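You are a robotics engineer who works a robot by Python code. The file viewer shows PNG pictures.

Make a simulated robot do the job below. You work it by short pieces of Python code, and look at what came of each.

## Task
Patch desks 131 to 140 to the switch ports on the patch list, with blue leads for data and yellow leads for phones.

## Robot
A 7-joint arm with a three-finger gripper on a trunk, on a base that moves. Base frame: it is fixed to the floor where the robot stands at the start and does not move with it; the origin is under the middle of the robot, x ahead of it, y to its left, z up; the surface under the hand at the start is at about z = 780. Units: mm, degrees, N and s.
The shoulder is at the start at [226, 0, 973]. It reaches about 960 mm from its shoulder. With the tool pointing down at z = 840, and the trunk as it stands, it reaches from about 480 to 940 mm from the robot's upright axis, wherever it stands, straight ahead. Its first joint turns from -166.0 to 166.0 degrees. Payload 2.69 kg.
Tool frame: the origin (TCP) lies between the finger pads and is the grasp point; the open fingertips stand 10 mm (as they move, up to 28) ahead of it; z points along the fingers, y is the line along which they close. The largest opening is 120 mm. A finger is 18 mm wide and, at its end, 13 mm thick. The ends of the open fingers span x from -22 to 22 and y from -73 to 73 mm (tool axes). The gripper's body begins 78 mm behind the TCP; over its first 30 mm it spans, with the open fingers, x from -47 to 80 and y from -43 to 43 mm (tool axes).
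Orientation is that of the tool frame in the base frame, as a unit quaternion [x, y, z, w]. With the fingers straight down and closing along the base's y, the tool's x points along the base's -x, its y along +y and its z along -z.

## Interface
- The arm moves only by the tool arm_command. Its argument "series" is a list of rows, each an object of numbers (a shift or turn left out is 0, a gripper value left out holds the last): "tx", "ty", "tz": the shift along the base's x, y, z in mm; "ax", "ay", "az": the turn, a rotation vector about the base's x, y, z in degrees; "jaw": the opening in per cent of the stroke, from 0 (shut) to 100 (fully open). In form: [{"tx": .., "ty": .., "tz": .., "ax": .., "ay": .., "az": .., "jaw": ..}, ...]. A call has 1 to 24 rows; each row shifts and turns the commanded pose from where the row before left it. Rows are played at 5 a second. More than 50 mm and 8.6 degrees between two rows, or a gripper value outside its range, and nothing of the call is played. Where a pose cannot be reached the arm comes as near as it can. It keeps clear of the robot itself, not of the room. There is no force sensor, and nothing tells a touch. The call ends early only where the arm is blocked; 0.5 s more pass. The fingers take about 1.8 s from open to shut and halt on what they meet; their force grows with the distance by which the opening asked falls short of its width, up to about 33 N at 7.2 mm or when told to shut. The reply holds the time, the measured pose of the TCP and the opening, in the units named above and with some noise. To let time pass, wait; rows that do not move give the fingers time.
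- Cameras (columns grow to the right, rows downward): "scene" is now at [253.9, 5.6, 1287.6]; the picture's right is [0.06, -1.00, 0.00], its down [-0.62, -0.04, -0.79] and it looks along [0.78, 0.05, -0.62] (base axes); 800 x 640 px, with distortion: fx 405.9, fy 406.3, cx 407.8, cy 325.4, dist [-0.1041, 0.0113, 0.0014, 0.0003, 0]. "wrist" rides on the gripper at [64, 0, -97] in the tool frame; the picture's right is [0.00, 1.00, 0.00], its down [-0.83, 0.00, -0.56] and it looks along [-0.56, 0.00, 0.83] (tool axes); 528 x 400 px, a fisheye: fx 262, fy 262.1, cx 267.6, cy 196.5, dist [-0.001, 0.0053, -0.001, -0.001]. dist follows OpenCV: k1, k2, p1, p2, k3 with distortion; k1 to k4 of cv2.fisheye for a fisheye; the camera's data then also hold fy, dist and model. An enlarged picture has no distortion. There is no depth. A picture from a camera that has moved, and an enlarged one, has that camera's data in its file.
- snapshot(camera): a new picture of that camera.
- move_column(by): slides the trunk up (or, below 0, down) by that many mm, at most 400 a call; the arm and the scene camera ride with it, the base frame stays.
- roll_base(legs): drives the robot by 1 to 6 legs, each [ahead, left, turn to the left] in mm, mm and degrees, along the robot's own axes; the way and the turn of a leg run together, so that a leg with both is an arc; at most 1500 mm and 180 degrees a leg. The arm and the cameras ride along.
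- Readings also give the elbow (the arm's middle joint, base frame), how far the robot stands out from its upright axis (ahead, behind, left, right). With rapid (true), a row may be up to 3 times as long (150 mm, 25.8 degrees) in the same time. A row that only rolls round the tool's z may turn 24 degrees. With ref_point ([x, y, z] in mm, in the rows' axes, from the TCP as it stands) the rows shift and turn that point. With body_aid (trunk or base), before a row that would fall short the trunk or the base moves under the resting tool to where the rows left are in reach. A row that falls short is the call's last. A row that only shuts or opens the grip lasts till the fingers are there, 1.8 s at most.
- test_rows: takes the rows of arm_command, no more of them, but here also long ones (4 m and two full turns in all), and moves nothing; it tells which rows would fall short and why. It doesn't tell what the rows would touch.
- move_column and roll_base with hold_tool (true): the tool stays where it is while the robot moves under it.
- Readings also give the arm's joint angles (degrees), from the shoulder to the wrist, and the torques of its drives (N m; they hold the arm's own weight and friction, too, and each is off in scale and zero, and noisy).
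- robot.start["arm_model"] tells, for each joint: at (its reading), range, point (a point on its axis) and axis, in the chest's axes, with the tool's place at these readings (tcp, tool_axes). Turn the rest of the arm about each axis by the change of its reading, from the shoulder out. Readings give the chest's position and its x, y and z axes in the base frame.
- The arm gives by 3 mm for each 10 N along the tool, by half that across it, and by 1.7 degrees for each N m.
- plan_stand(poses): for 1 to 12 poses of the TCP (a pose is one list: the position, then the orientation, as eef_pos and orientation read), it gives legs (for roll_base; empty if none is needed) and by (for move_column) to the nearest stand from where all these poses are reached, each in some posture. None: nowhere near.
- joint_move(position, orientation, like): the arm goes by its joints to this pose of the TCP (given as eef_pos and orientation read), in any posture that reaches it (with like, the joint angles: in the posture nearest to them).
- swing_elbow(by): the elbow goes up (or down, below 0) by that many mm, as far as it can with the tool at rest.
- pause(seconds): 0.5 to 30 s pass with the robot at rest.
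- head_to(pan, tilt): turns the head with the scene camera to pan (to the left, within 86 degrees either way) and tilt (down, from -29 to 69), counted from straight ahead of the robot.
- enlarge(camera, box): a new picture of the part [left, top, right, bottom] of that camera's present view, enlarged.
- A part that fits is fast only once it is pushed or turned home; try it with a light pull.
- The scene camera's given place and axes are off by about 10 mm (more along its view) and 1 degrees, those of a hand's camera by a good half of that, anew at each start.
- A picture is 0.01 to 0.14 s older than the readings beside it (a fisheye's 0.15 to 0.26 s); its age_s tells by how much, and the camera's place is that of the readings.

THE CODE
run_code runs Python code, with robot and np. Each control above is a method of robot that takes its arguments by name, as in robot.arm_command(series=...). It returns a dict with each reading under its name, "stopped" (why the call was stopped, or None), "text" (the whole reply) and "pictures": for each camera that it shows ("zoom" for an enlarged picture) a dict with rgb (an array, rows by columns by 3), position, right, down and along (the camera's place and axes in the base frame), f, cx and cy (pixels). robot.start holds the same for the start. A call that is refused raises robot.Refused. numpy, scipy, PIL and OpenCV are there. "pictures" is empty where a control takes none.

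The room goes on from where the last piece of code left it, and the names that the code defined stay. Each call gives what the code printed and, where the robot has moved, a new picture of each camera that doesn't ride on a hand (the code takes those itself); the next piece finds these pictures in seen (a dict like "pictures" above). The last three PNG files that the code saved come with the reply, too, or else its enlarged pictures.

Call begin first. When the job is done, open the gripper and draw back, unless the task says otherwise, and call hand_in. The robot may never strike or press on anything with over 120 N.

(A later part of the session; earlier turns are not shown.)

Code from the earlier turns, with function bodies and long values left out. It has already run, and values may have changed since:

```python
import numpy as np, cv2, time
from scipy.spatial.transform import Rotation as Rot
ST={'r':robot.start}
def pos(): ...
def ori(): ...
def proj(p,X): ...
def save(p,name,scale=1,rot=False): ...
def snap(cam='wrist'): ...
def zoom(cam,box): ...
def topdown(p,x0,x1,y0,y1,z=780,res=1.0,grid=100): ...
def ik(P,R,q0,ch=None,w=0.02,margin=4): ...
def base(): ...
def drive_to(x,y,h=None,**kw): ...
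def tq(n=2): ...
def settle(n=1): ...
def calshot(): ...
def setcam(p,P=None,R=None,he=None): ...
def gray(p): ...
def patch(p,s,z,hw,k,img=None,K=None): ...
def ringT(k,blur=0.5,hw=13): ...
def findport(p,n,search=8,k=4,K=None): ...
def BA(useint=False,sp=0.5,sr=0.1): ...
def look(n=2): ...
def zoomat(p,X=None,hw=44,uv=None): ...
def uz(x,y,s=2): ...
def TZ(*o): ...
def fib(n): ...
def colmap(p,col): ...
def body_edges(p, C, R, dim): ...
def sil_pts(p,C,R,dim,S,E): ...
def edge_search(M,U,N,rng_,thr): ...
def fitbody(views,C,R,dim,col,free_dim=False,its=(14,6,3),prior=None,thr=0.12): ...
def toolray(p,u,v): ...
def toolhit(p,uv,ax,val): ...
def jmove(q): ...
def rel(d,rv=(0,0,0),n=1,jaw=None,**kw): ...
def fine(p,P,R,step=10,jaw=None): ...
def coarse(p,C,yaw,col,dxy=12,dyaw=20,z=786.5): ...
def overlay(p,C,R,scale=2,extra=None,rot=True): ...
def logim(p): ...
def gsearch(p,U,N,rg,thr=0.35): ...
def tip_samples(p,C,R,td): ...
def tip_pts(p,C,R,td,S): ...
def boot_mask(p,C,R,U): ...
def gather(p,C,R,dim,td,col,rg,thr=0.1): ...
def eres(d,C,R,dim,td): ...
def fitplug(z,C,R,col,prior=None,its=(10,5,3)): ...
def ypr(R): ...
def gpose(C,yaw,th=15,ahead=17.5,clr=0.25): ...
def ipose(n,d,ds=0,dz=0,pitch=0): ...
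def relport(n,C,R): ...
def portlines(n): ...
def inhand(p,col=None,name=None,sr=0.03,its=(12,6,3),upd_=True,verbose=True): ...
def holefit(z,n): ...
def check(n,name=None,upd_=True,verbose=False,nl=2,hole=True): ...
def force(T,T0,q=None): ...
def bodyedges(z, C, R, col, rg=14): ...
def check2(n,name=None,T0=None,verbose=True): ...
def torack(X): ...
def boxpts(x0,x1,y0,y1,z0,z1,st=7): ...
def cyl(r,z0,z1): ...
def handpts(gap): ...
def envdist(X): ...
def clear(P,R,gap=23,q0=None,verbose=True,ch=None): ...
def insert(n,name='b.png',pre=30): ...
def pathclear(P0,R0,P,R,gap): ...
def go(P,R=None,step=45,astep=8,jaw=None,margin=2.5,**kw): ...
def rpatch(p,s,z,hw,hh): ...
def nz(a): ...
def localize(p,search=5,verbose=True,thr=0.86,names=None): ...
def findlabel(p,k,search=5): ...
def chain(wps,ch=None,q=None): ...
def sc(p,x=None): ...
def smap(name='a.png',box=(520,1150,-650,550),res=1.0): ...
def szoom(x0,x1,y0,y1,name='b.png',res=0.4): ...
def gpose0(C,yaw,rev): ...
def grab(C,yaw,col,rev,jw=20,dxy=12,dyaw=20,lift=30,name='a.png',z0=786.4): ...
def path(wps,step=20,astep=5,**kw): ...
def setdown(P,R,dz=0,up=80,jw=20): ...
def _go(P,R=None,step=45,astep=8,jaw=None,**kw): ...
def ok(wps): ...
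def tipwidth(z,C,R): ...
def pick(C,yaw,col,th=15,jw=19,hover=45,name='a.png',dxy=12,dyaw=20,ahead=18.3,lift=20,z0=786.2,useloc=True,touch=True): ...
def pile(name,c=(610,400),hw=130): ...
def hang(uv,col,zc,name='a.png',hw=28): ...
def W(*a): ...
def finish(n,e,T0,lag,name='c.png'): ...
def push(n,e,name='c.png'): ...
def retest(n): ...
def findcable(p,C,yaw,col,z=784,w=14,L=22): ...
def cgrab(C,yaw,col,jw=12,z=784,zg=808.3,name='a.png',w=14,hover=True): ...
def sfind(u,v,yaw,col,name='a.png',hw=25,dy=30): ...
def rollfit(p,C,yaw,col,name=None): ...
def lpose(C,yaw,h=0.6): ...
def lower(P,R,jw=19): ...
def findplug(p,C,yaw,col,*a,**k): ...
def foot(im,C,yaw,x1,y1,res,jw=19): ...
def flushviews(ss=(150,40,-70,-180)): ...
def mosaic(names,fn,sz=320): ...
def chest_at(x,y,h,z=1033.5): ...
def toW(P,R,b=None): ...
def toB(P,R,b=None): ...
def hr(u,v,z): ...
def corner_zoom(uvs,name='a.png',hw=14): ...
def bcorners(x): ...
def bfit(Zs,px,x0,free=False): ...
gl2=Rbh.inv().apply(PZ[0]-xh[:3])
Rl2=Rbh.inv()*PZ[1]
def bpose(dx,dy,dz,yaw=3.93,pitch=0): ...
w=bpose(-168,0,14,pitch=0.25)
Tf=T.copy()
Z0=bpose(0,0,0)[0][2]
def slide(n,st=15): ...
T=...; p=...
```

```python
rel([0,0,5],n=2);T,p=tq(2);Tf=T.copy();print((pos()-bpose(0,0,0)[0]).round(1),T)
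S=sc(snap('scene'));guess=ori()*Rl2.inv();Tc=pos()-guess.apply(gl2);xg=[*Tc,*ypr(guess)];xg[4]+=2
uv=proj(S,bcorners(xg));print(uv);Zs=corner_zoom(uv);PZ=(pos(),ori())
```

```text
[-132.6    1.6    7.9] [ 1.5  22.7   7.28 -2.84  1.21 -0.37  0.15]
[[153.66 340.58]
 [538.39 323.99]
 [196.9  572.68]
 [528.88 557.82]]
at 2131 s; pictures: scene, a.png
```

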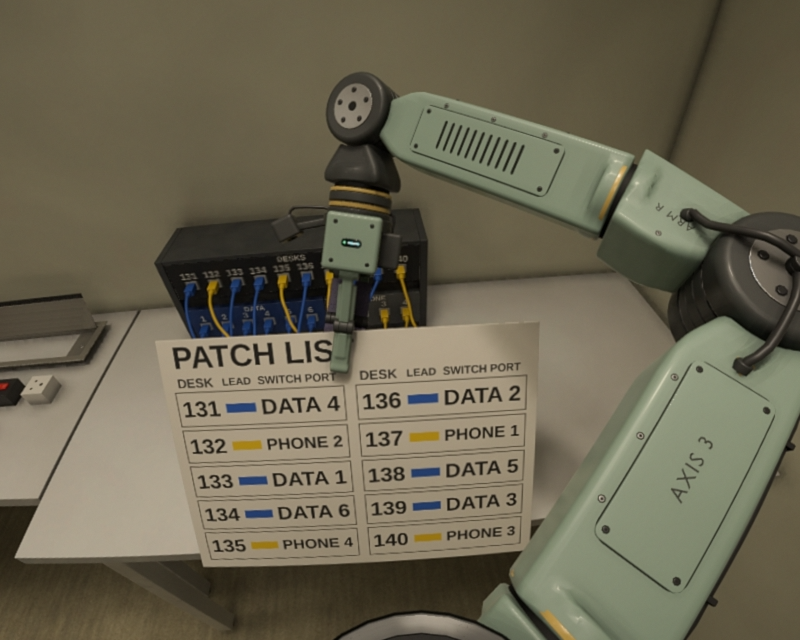

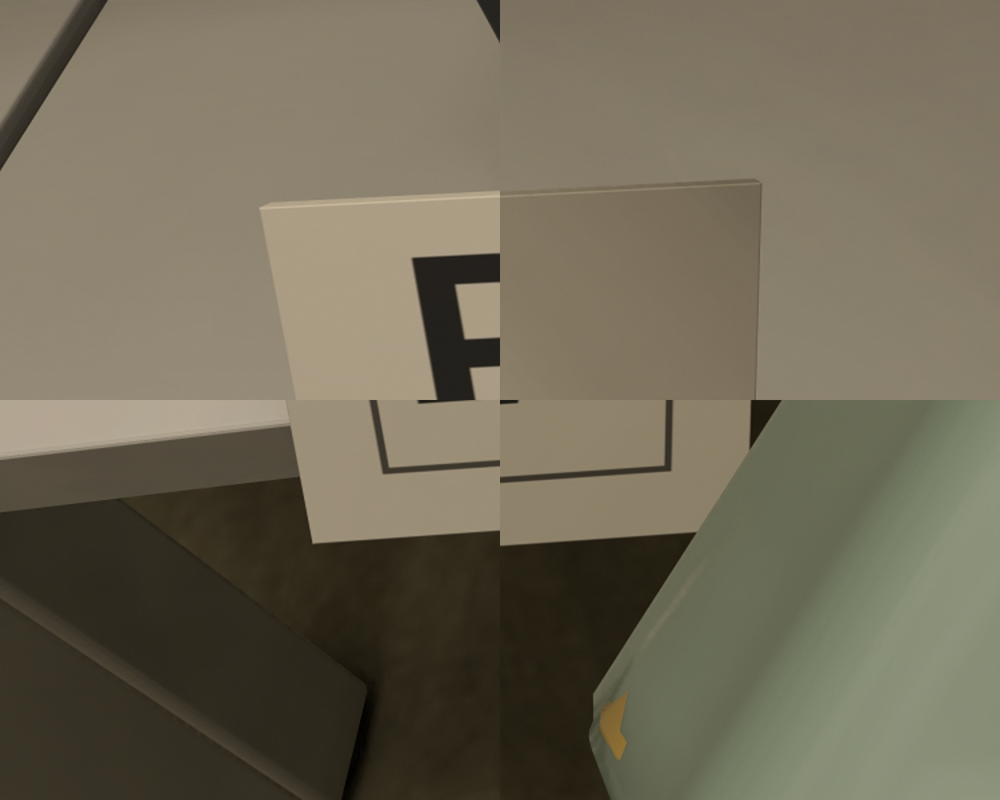

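```python
xh2=bfit(Zs,[(260,208),(762,183),(313,543),(747,529)],xg)
Rbh=Rot.from_euler('ZYX',xh2[3:],degrees=True);gl3=Rbh.inv().apply(PZ[0]-xh2[:3]);Rl3=Rbh.inv()*PZ[1];print(gl2,gl3,(Rl3*Rl2.inv()).as_rotvec(degrees=True))
def footc(x):
    R=Rot.from_euler('ZYX',x[3:],degrees=True);return np.array(x[:3])+R.apply([[39,210,-261.5],[39,-210,-261.5],[-150,210,-261.5],[-150,-210,-261.5]])
print(footc(xh2))
```

```text
[ 673.86  -14.37 1053.24    4.13    0.02   -0.18] res px [-0.3 -0.6 -0.2  0.2  0.6  0.3 -0.1  0.1]
[ -8.     1.29 -13.69] [ -8.39   2.62 -14.14] [ 0.44  0.12 -0.19]
[[ 697.59  197.06  791.07]
 [ 727.83 -221.84  792.39]
 [ 509.08  183.46  791.15]
 [ 539.32 -235.45  792.47]]
at 2131 s; pictures: none, as the robot has not moved
```

```python
w=bpose(-136,0,1.2,pitch=-0.8);P,R,T=settle(2);fine(dict(tcp=P,R=R),*w,step=3);T,p=tq(2);print(pos()-w[0],(T-Tf).round(2));ZS=w[0][2]
def slide(n,st=8,lim=0.9):
    for i in range(n):
        dz=np.clip(ZS-pos()[2],-1.5,1.5);rel([st,0,dz if abs(dz)>0.6 else 0],n=3);T,p=tq(1);d=T-Tf;print((pos()-bpose(0,0,0,pitch=-0.8)[0]).round(1),d.round(2),ST['r']['finger_gap'])
        if d[4]<-lim or abs(d[6])>0.5: print('load');break
    return p
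p=slide(6);save(p,'c.png',2,rot=True);save(zoomat(p,uv=(410,90),hw=90),'b.png',1.6,rot=True)
```

```text
[-0.   -1.38  3.51] [-1.36 -1.02 -1.28  0.41 -0.72  0.91  0.11]
[-128.8   -2.4    4.5] [-2.07 -1.25 -1.92  0.8  -1.14  1.48  0.17] 3.1
load
at 2135 s; pictures: scene, c.png, b.png
```

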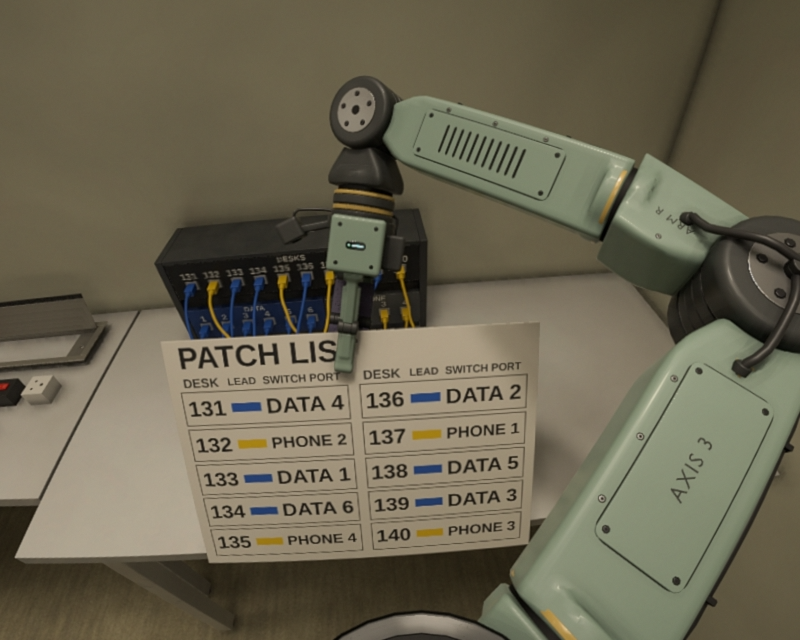

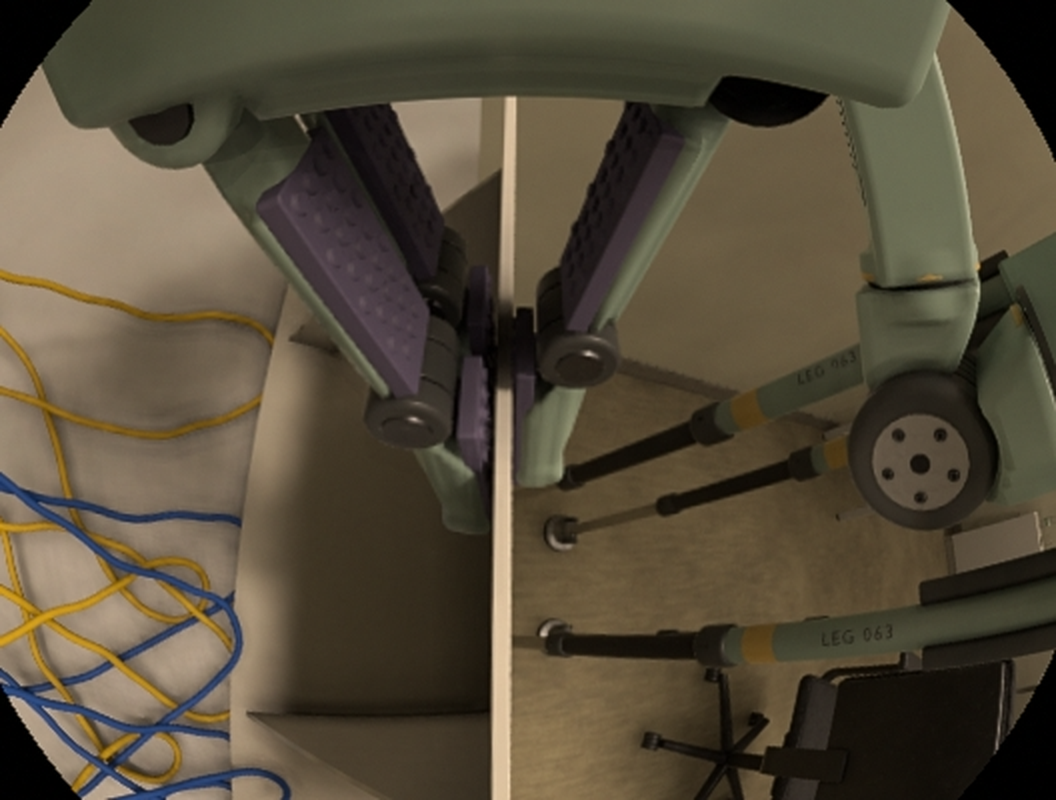

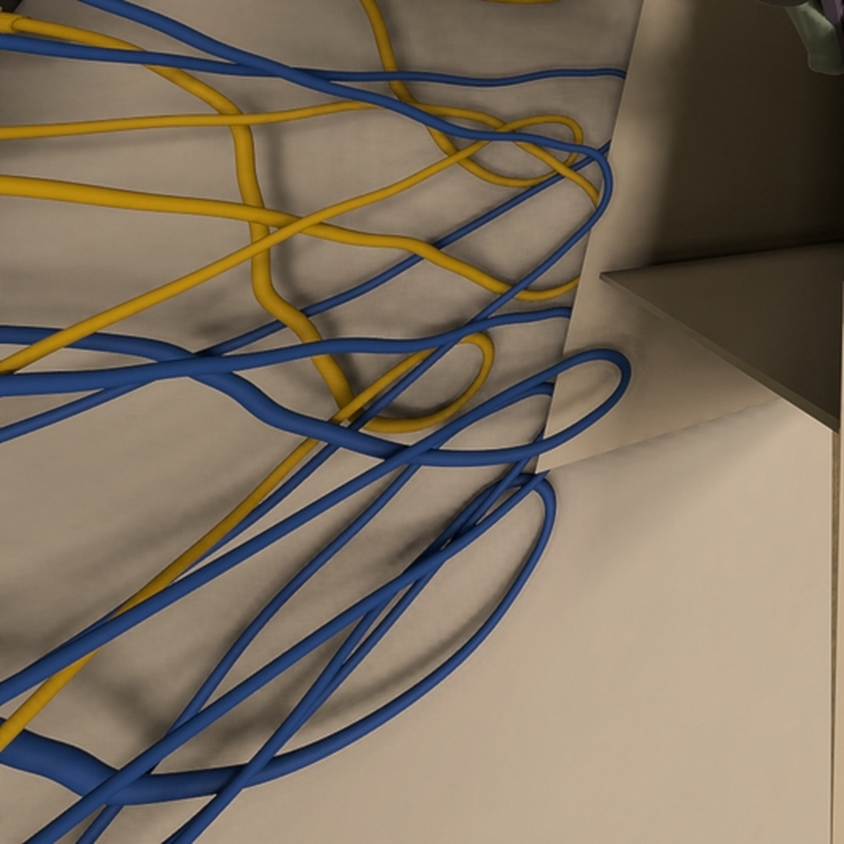

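```python
rel([0,0,10],n=4);rel([-42,0,0],n=6);T,p=tq(2);print((pos()-bpose(0,0,0)[0]).round(1),T)
topdown(p,600,900,-200,260,784,0.5,50).save('b.png')
def epose(xe,h,pitch,dy=0,yaw=3.93):
    Rb=Rot.from_euler('ZY',[yaw,pitch],degrees=True);T=np.array([xe,-12+dy,780+h])-Rb.apply([39,0,-261.5]);return T+Rb.apply([gl2[0],gl2[1],-10.3]),Rb*Rl2
for pitch in (6,10):
  for bx,by in((110,-100),(160,-110),(200,-120)):
    q=np.array(ST['r']['joint angles']);out=[]
    for xe in (675,750,825):
        q,e=ik(*epose(xe,0,pitch),q,chest_at(bx,by,0.4),margin=0.5);out.append((q.round().astype(int).tolist(),round(float(e),1)))
    print(pitch,bx,by,out)
```

```text
[-170.2   -0.3   10.5] [ 1.62 20.77  6.96 -3.16  1.29 -0.33  0.08]
6 110 -100 [([50, 111, -78, 104, 151, -106, 154], 0.0), ([41, 110, -83, 87, 146, -113, 148], 0.0), ([29, 120, -106, 67, 153, -114, 129], 0.0)]
6 160 -110 [([54, 112, -75, 113, 155, -101, 158], 0.0), ([46, 111, -80, 99, 150, -108, 153], 0.0), ([37, 110, -85, 81, 146, -114, 146], 0.0)]
6 200 -120 [([56, 113, -72, 120, 157, -97, 161], 0.0), ([49, 112, -78, 106, 153, -103, 156], 0.0), ([41, 111, -83, 90, 148, -110, 150], 0.0)]
10 110 -100 [([47, 110, -81, 98, 152, -110, 154], 0.0), ([38, 114, -92, 81, 151, -114, 142], 0.0), ([23, 123, -119, 62, 161, -114, 122], 14.4)]
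10 160 -110 [([51, 111, -78, 108, 155, -104, 157], 0.0), ([43, 110, -83, 93, 151, -112, 152], 0.0), ([32, 118, -101, 73, 155, -114, 135], 0.0)]
10 200 -120 [([53, 113, -76, 116, 158, -100, 160], 0.0), ([46, 111, -81, 101, 154, -107, 155], 0.0), ([37, 109, -85, 84, 149, -114, 150], 0.0)]
at 2139 s; pictures: scene, b.png
```

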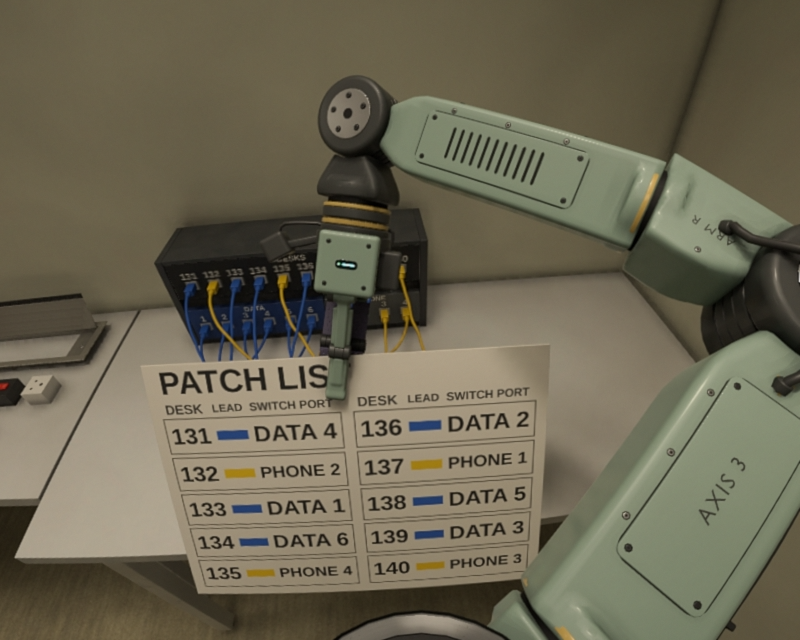

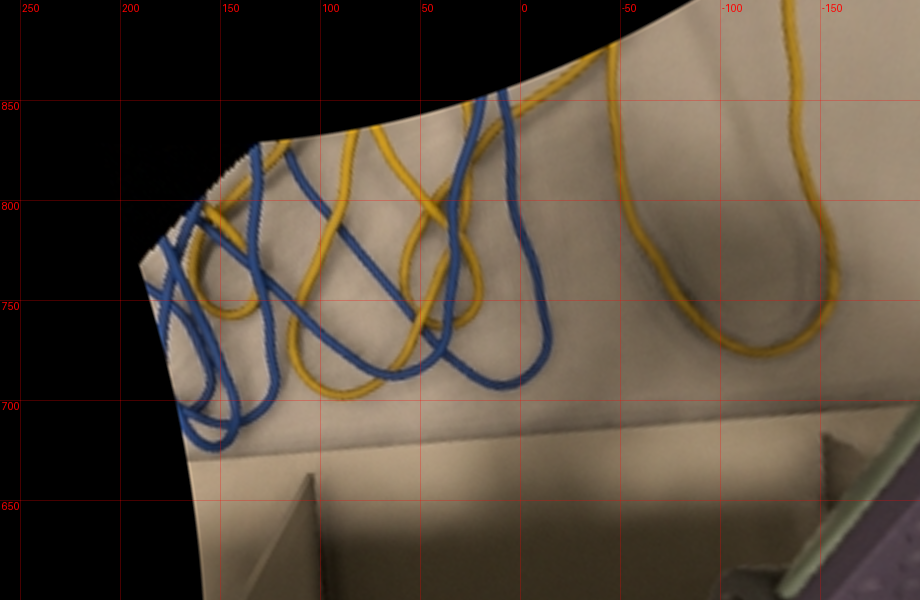

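```python
w=epose(668,12,10);assert ok([w]);_go(*w,5,2,None);drive_to(155,-110,hold_tool=True);P,R,T=settle(2);fine(dict(tcp=P,R=R),*epose(668,7,10),step=3)
T,p=tq(3);Tf=T.copy();print(pos()-epose(668,0,10)[0],T,ST['r']['joint angles'])
for i in range(10):
    rel([0,0,-1.5],n=2);T,p=tq(2);print(round(pos()[2]-epose(668,0,10)[0][2],1),(T-Tf).round(2))
    if abs(T[4]-Tf[4])>0.15 or abs(T[5]-Tf[5])>0.2: break
save(p,'c.png',2,rot=True)
```

```text
every row is in reach
base [ 155.8 -106.1    0.7] []
[ 0.55 -1.6   6.95] [ 1.51 21.88  7.1  -2.63  1.67 -0.52  0.1 ] [51.4, 111.7, -77.9, 108.1, 156.1, -104.7, 157.0]
5.3 [-0.1   0.21  0.11 -0.13  0.01 -0.03  0.01]
2.4 [-0.09  0.2  -0.   -0.23  0.    0.01 -0.01]
1.4 [-0.16  0.26 -0.1  -0.25  0.04 -0.02  0.01]
0.5 [-0.12  0.    0.03 -0.27  0.02 -0.01  0.02]
-0.4 [ 0.03 -0.48 -0.55  0.06 -0.38  0.17 -0.07]
at 2156 s; pictures: scene, c.png
```

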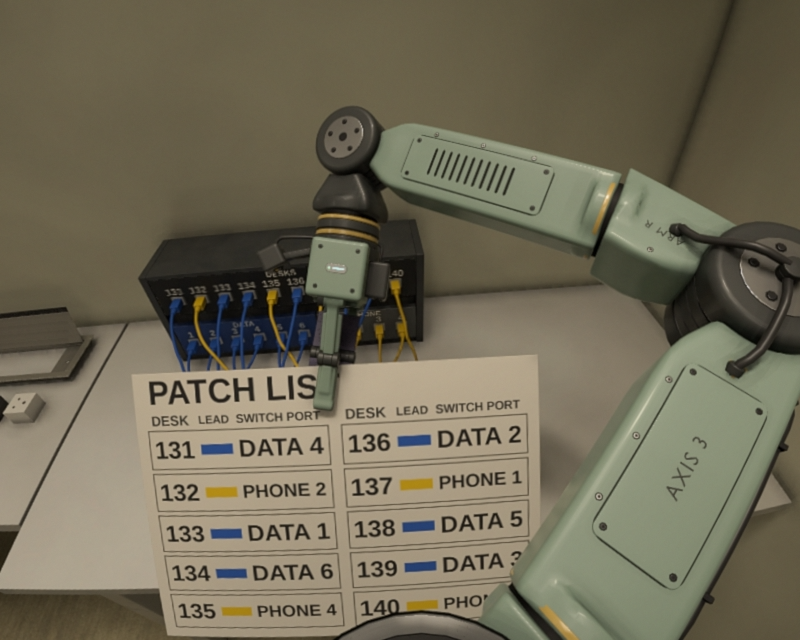

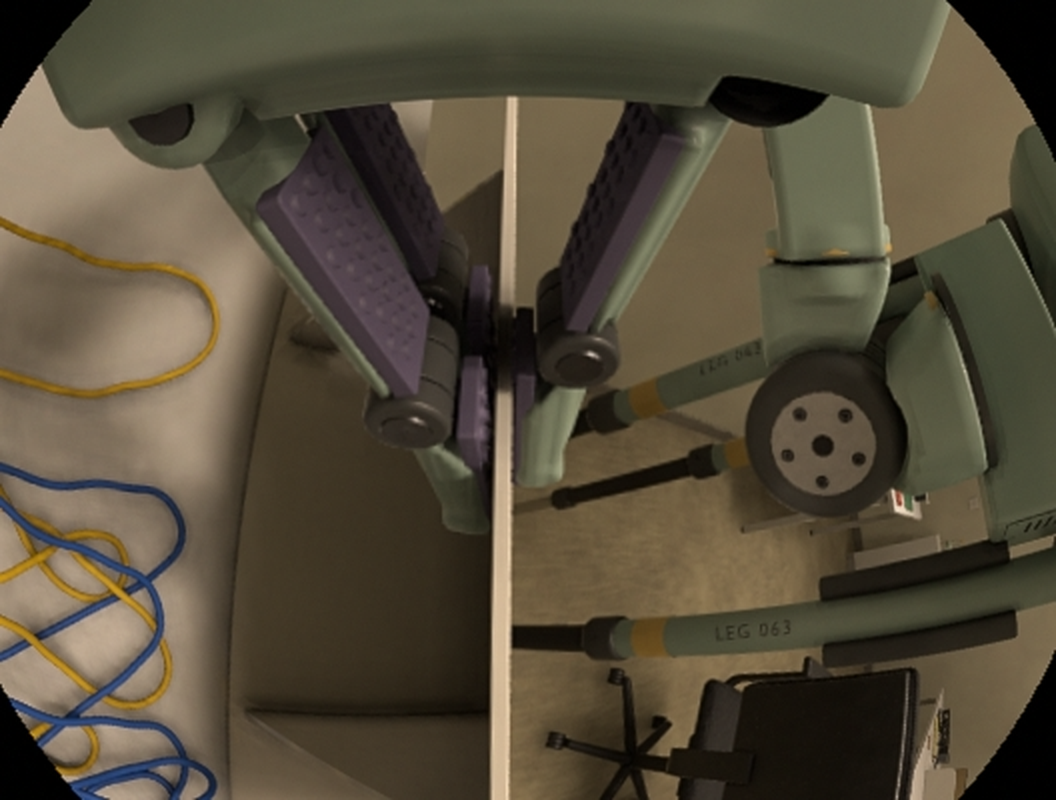

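```python
def slide(n,st=7,lim=1.7,h=0.0,pitch=10):
    for i in range(n):
        e=pos()-epose(0,0,pitch)[0];dz=np.clip(h-e[2],-1,1);rel([st,0,dz if abs(dz)>0.9 else 0],n=3);T,p=tq(1);d=T-Tf;print((pos()-epose(0,0,pitch)[0]).round(1),d.round(2),ST['r']['finger_gap'])
        if d[4]<-lim or abs(d[6])>0.7: print('load');break
    return p
p=slide(8);save(p,'c.png',2,rot=True);save(zoomat(p,uv=(410,90),hw=90),'b.png',1.6,rot=True)
```

```text
[674.1  -0.4  -1.4] [-0.2   0.06 -0.28  0.14 -0.66  0.5  -0.07] 3.1
[681.   -1.1  -0.6] [ 0.04  0.32  0.14  0.02  0.01 -0.05 -0.03] 3.1
[687.9  -0.3  -1.2] [ 0.16  1.09 -0.26 -0.01 -0.4   0.15 -0.1 ] 3.1
[695.4  -0.8   1. ] [ 0.02  1.72  0.32  0.39 -0.02 -0.03  0.05] 3.1
[701.1  -0.8   0.3] [ 0.46  1.56  0.06  0.   -0.75  0.25  0.01] 3.1
[707.2   0.3  -0.1] [ 0.21  2.17  0.45 -0.21 -0.19  0.28 -0.  ] 3.1
[715.2  -0.7   0.2] [ 0.72  2.36  0.09  0.23 -0.86  0.23 -0.06] 3.1
[721.7  -0.3  -0. ] [ 0.73  3.2   0.1  -0.06 -0.97  0.52 -0.05] 3.1
at 2167 s; pictures: scene, c.png, b.png
```

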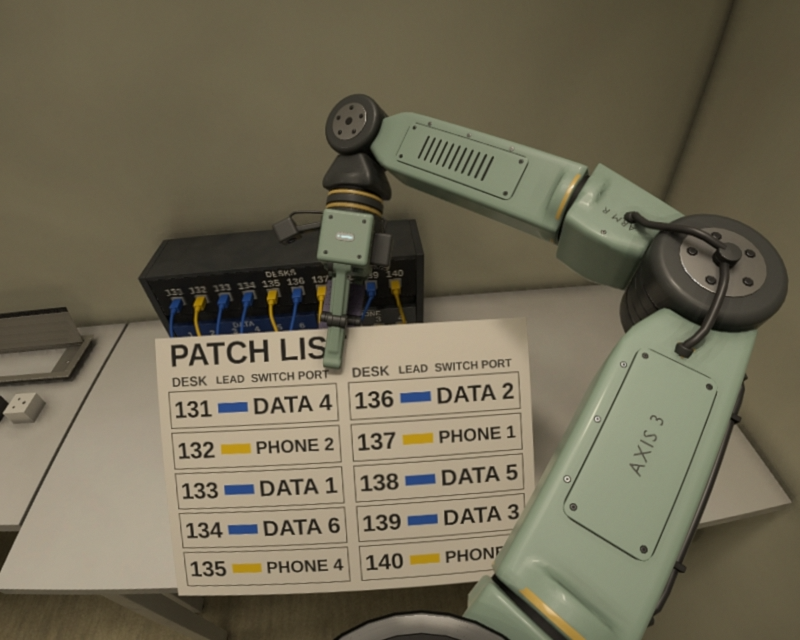

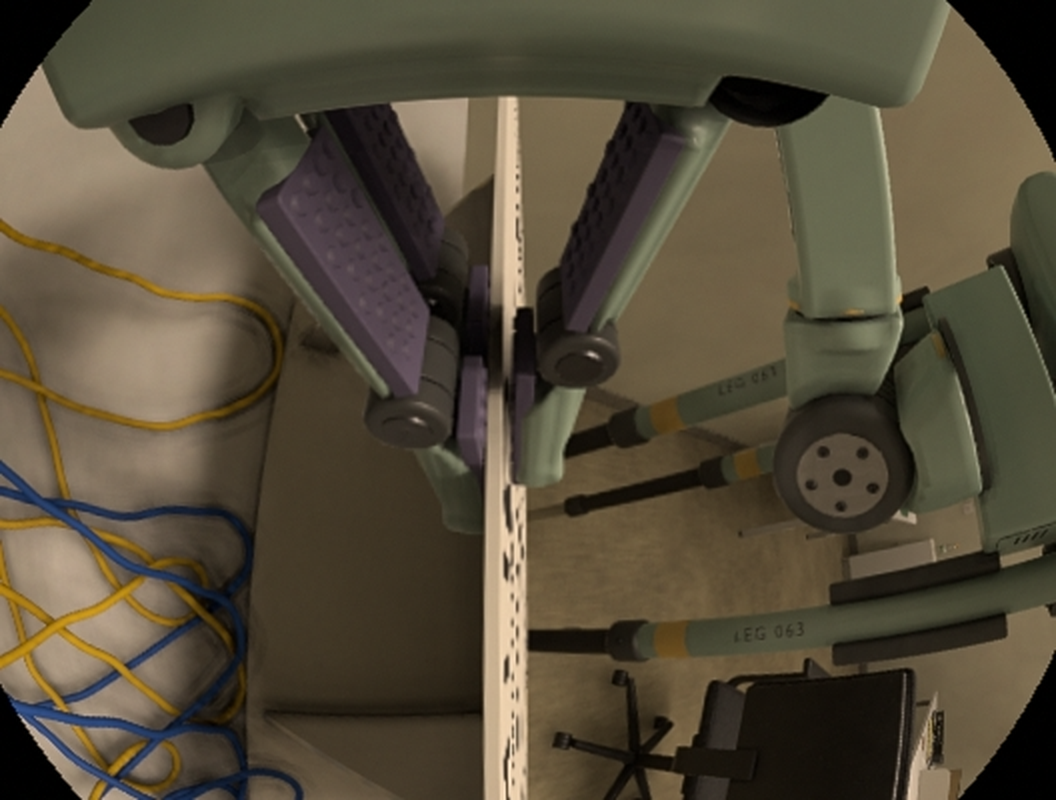

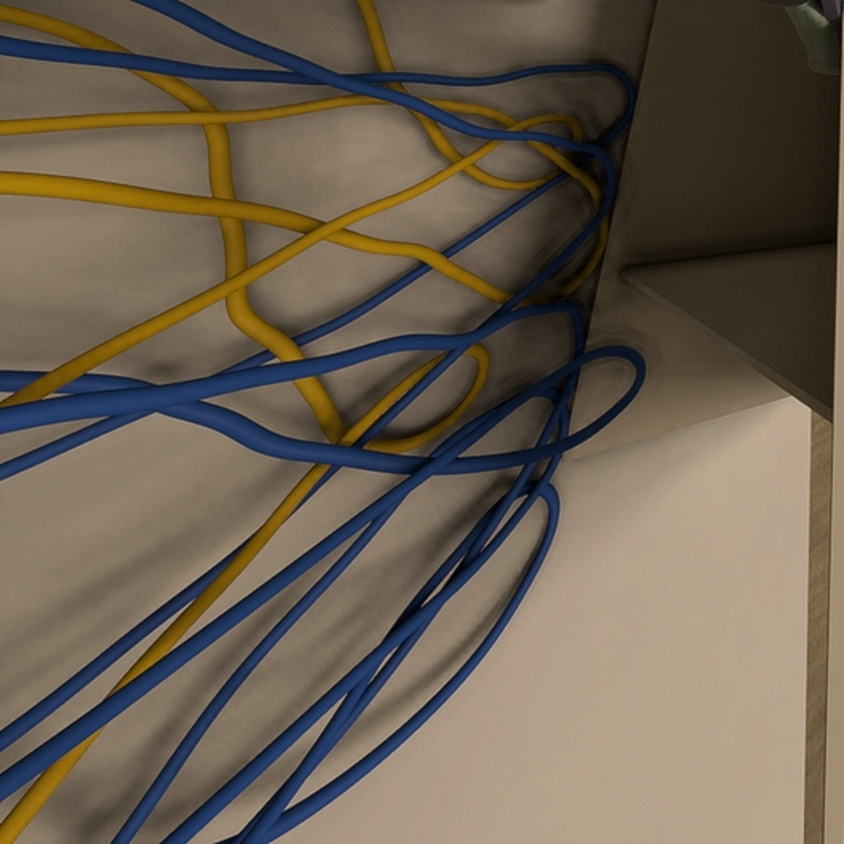

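```python
p=slide(5,lim=2.7);save(p,'c.png',2,rot=True);save(zoomat(p,uv=(410,90),hw=90),'b.png',1.6,rot=True)
```

```text
[727.8   0.4   0.8] [ 0.36  3.52  0.35 -0.48 -1.52  1.28 -0.11] 3.1
[734.3   0.8   0.2] [ 0.46  3.38  0.04 -0.2  -2.13  1.55 -0.21] 3.1
[742.7  -0.5   0.4] [ 0.42  4.04 -0.03 -0.36 -2.34  1.74 -0.19] 3.1
[748.7  -1.8  -0.4] [ 0.1   4.43 -0.05 -0.24 -2.29  1.75 -0.19] 3.1
[755.7  -1.2   1.3] [ 0.09  4.87 -0.26 -0.15 -2.4   2.1  -0.11] 3.1
at 2175 s; pictures: scene, c.png, b.png
```

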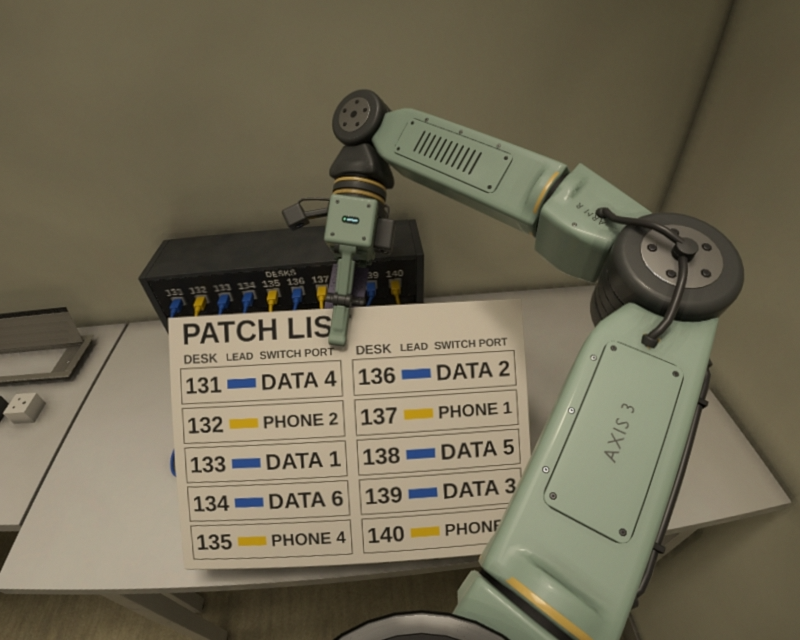

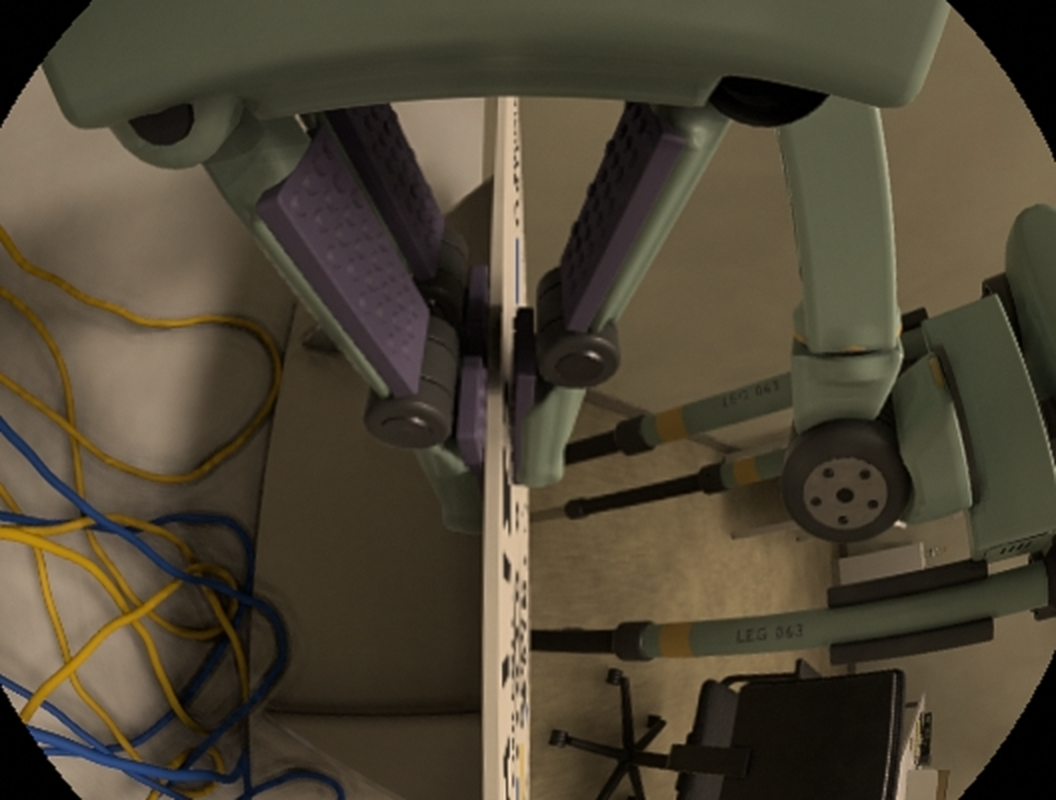

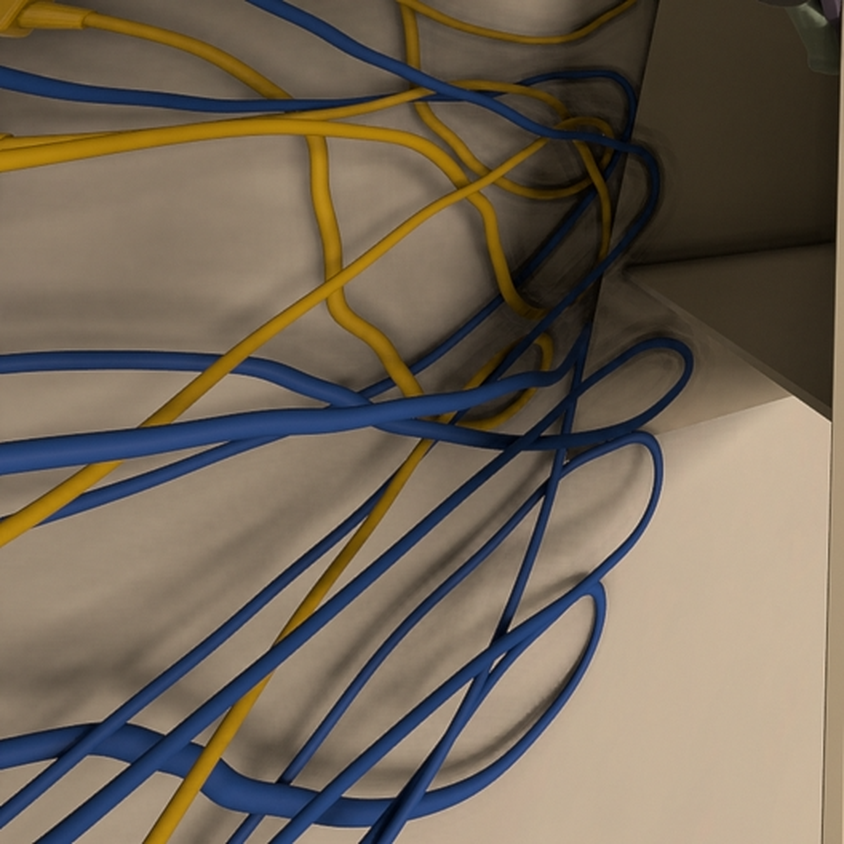

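```python
rel([-12,0,0],n=3);T,p=tq(2);print((T-Tf).round(2));rel([-10,0,0.5],n=3);T,p=tq(2);print((T-Tf).round(2));save(p,'a.png',2,rot=True)
rel([-4,0,2.5],n=2);drive_to(205,-120,hold_tool=True);T,p=tq(2);print((pos()-epose(0,0,10)[0]).round(1),(T-Tf).round(2),ST['r']['joint angles']);save(p,'c.png',2,rot=True)
```

```text
[ 0.21  3.75  0.07  0.12 -0.75  0.78 -0.02]
[-0.03  4.12  0.64  0.04 -0.29  0.13 -0.03]
base [ 203.5 -122.8    0.6] []
[732.9  -0.4   2.6] [ 0.08  0.44  0.46 -0.35 -0.31  0.24 -0.05] [48.1, 111.3, -79.3, 105.2, 155.1, -104.5, 157.1]
at 2182 s; pictures: scene, a.png, c.png
```

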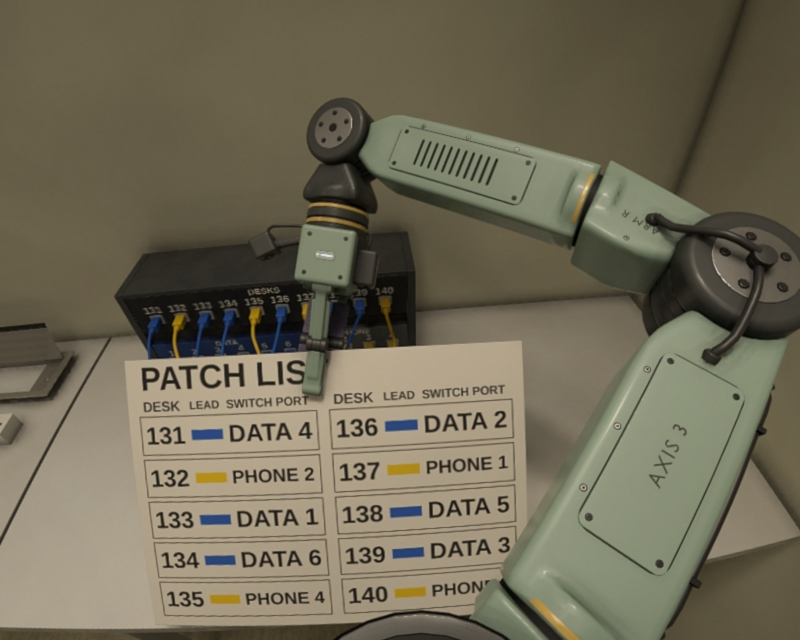

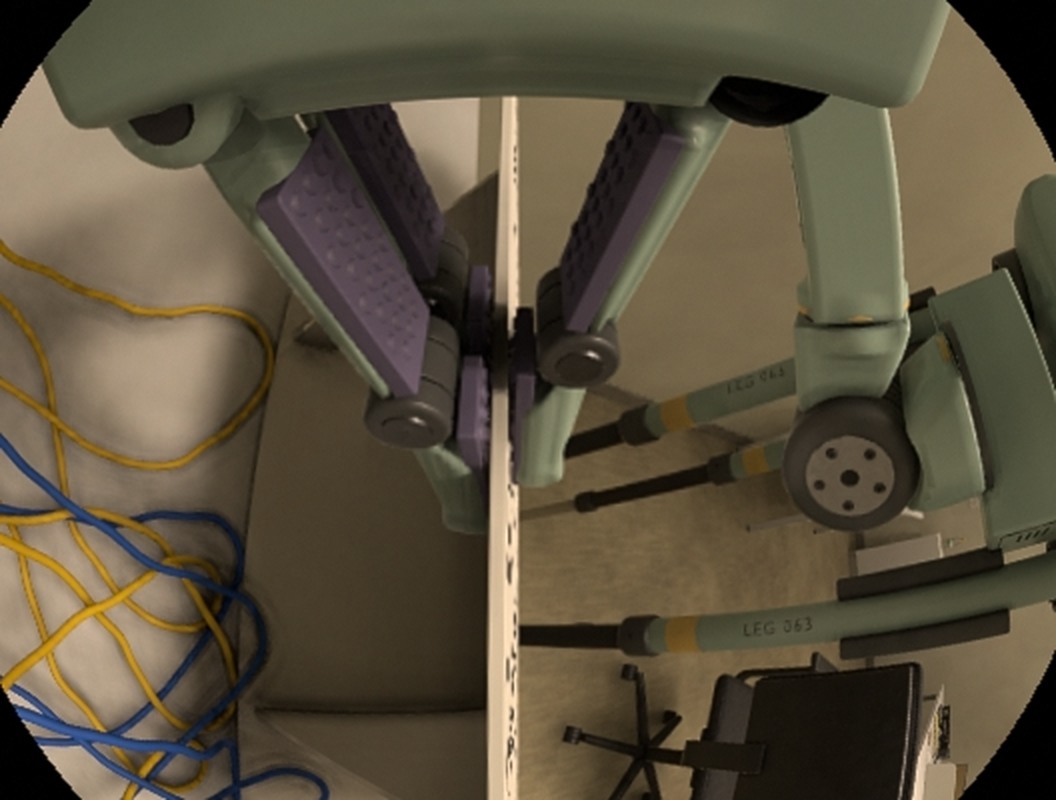

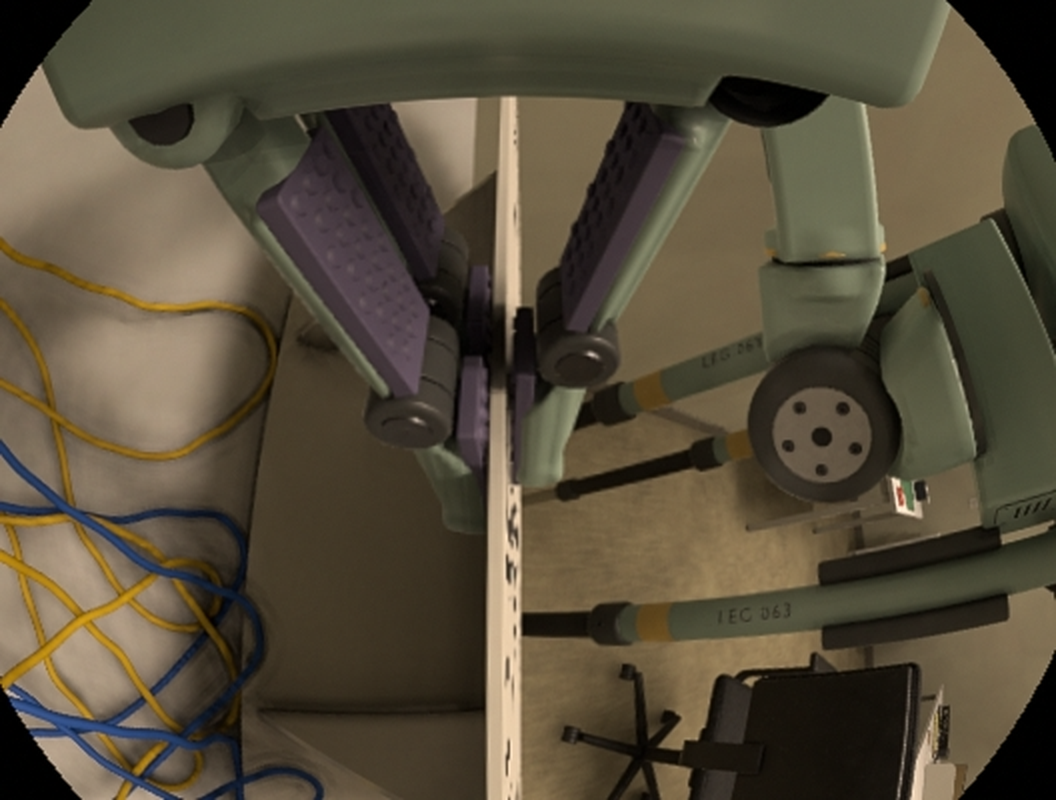

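```python
import inspect
print(pos(), base())
r=robot.snapshot(camera='scene')
from PIL import Image
Image.fromarray(r['pictures']['scene']['rgb']).save('s.png')
r=robot.snapshot(camera='wrist')
Image.fromarray(r['pictures']['wrist']['rgb']).save('w.png')
print(r['text'])
```

```text
[ 730.1  -11.3 1038.1] [ 203.4 -122.8    0.6]
taken
at 2182 s; pictures: s.png, w.png
```

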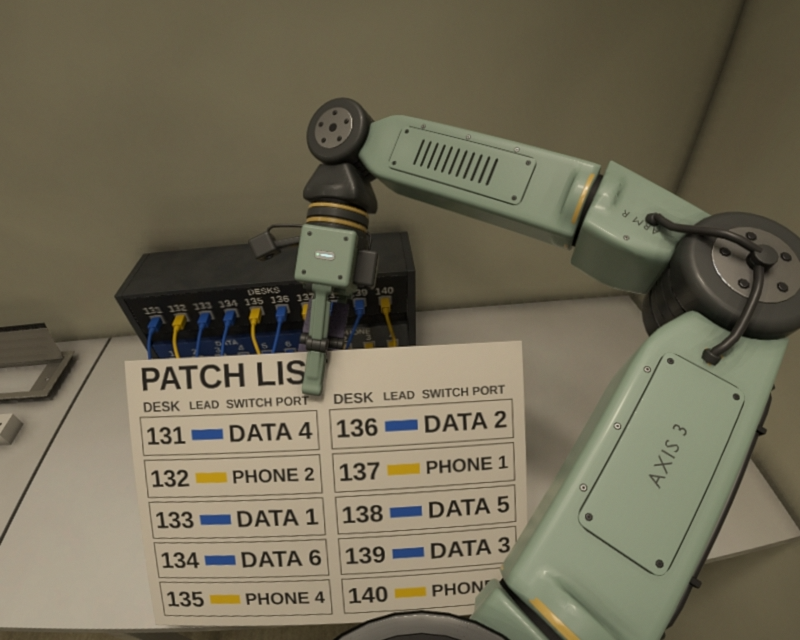

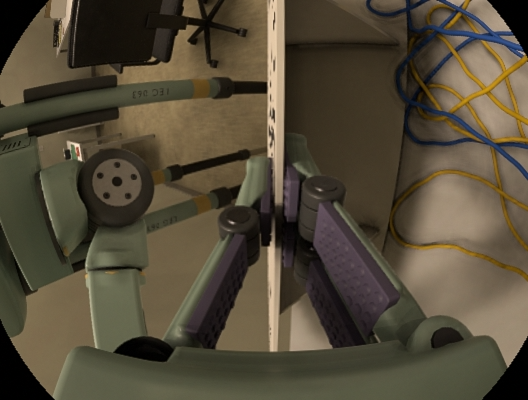

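```python
T,p=tq(2);print((pos()-epose(0,0,10)[0]).round(1),(T-Tf).round(2))
rel([0,0,-2.2],n=3)
T,p=tq(2);print((pos()-epose(0,0,10)[0]).round(1),(T-Tf).round(2))
p=slide(6,st=7,lim=2.9,h=0,pitch=10)
Image.fromarray(p['rgb']).resize((1056,800)).save('w.png')
```

```text
[732.9  -0.4   2.6] [ 0.04  1.05  0.1  -0.31 -0.26  0.27  0.01]
[731.4  -0.3  -0.6] [ 0.07  0.71  0.02 -0.2  -0.4   0.23 -0.01]
[739.4  -0.3   0.7] [ 0.16  1.81  0.4  -0.49 -0.51  0.49  0.03] 3.1
[744.6  -0.1   1. ] [ 0.29  1.53  0.13 -0.45 -1.48  1.19 -0.06] 3.4
[752.   -1.2   0.4] [ 0.13  2.56  0.05 -0.53 -1.96  1.7   0.01] 3.4
[758.7   1.1   4.1] [ 1.49 -0.79 -3.16  0.72 -3.32  0.34 -0.13] 3.4
load
at 2191 s; pictures: scene, w.png
```

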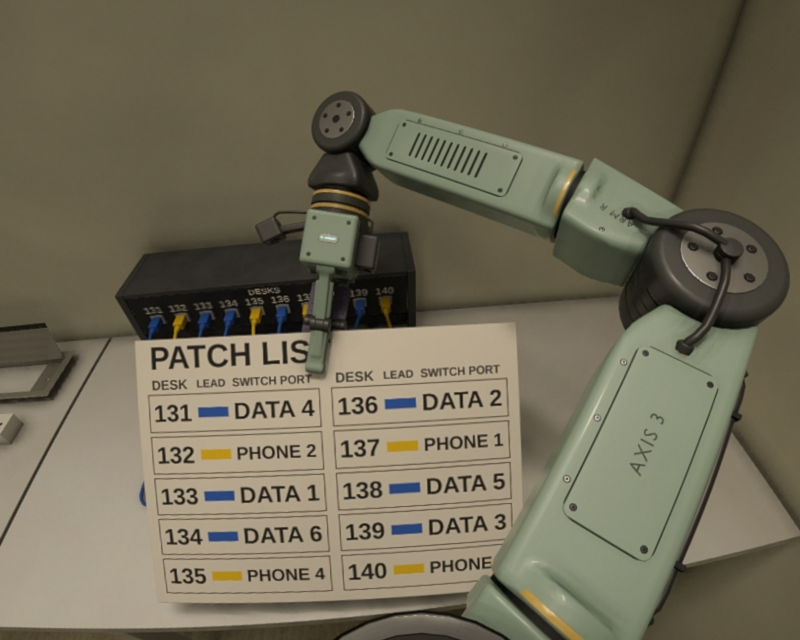

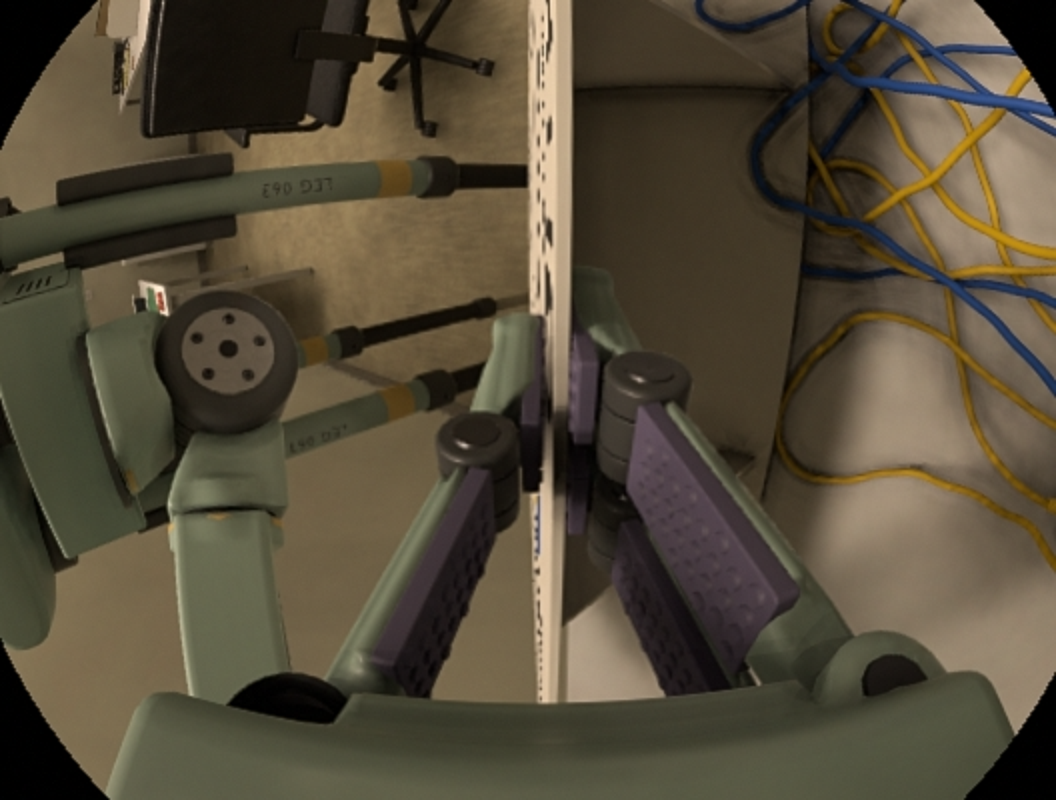

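```python
z=zoom('wrist',[330,0,528,150]);Image.fromarray(z['rgb']).save('a.png')
z=zoom('wrist',[330,100,528,250]);Image.fromarray(z['rgb']).save('b.png')
T,p=tq(3);print((pos()-epose(0,0,10)[0]).round(1),(T-Tf).round(2),(p['R']*epose(0,0,10)[1].inv()).as_rotvec(degrees=True).round(1))
print(ST['r']['text'])
```

```text
[758.9   1.1   4.3] [ 1.81 -0.4  -3.3   0.81 -3.31  0.12 -0.11] [ 0.5  0.7 -0.4]
time: 2192.2
eef_pos: [756.1, -9.8, 1039.8]
orientation: [0.656, 0.66, -0.196, -0.31]
finger_gap: 3.4
joint angles: [44.9, 110.6, -81.0, 99.1, 154.1, -107.3, 155.7]
joint torques: [3.22, 21.8, 3.83, -2.04, -1.68, -0.4, -0.01]
elbow: [693.1, -327.0, 1167.8]
trunk travel left (down, up): [-612.0, 1.0]
robot x, y, heading: [203.4, -122.8, 0.6]
stands out: [771.0, 306.0, 306.0, 306.0]
chest position: [328.5, -121.5, 1034.8]
chest axes: [[0.9999, 0.0114, 0.0008], [-0.0114, 0.9999, -0.0001], [-0.0008, 0.0001, 1.0]]
head pan, tilt: [-0.1, 42.0]
at 2192 s; pictures: scene, a.png, b.png
```

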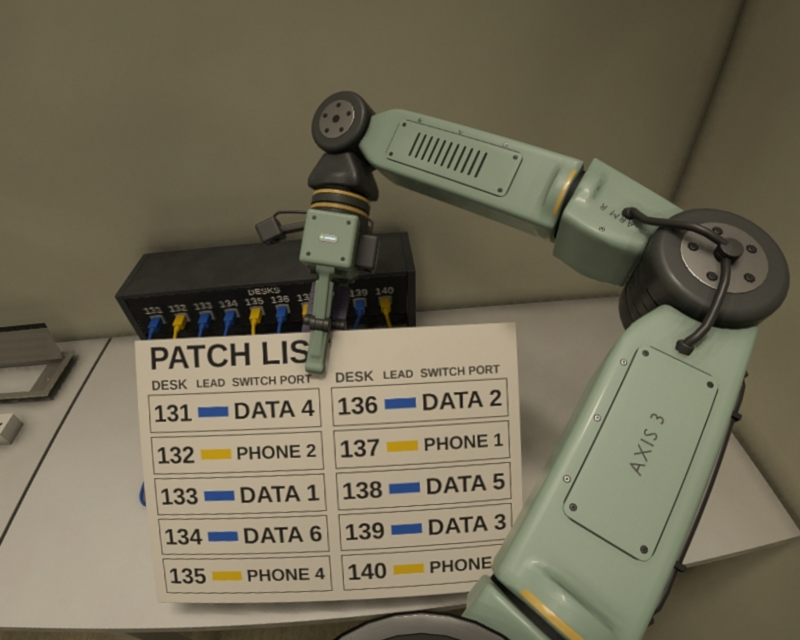

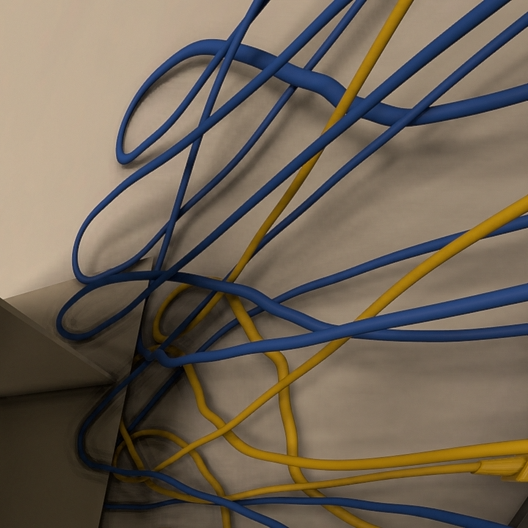

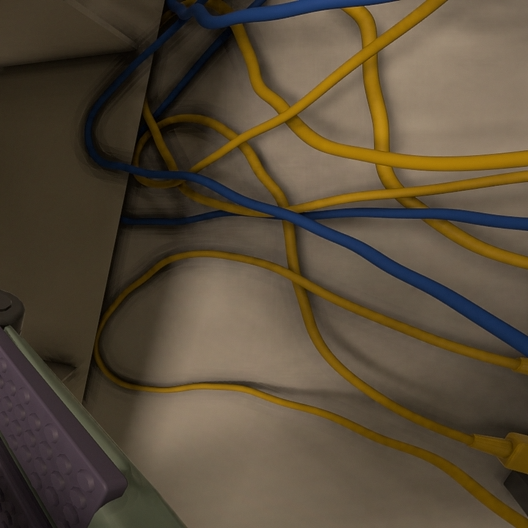

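```python
rel([-22,0,2],n=4)
rel([0,0,7],n=3)
T,p=tq(1);print((pos()-epose(0,0,10)[0]).round(1),(T-Tf).round(2))
rel([-40,0,0],n=6)
T,p=tq(2);print((pos()-epose(0,0,10)[0]).round(1),(T-Tf).round(2))
Image.fromarray(p['rgb']).resize((1056,800)).save('w.png')
z=zoom('wrist',[330,40,528,240]);Image.fromarray(z['rgb']).resize((900,900)).save('a.png')
```

```text
[737.9   0.3   8. ] [-0.21  0.73  0.38 -0.21 -0.03  0.11  0.01]
[697.4  -0.2   7.8] [-0.12 -1.34 -0.24 -0.28  0.07  0.13  0.02]
at 2198 s; pictures: scene, w.png, a.png
```

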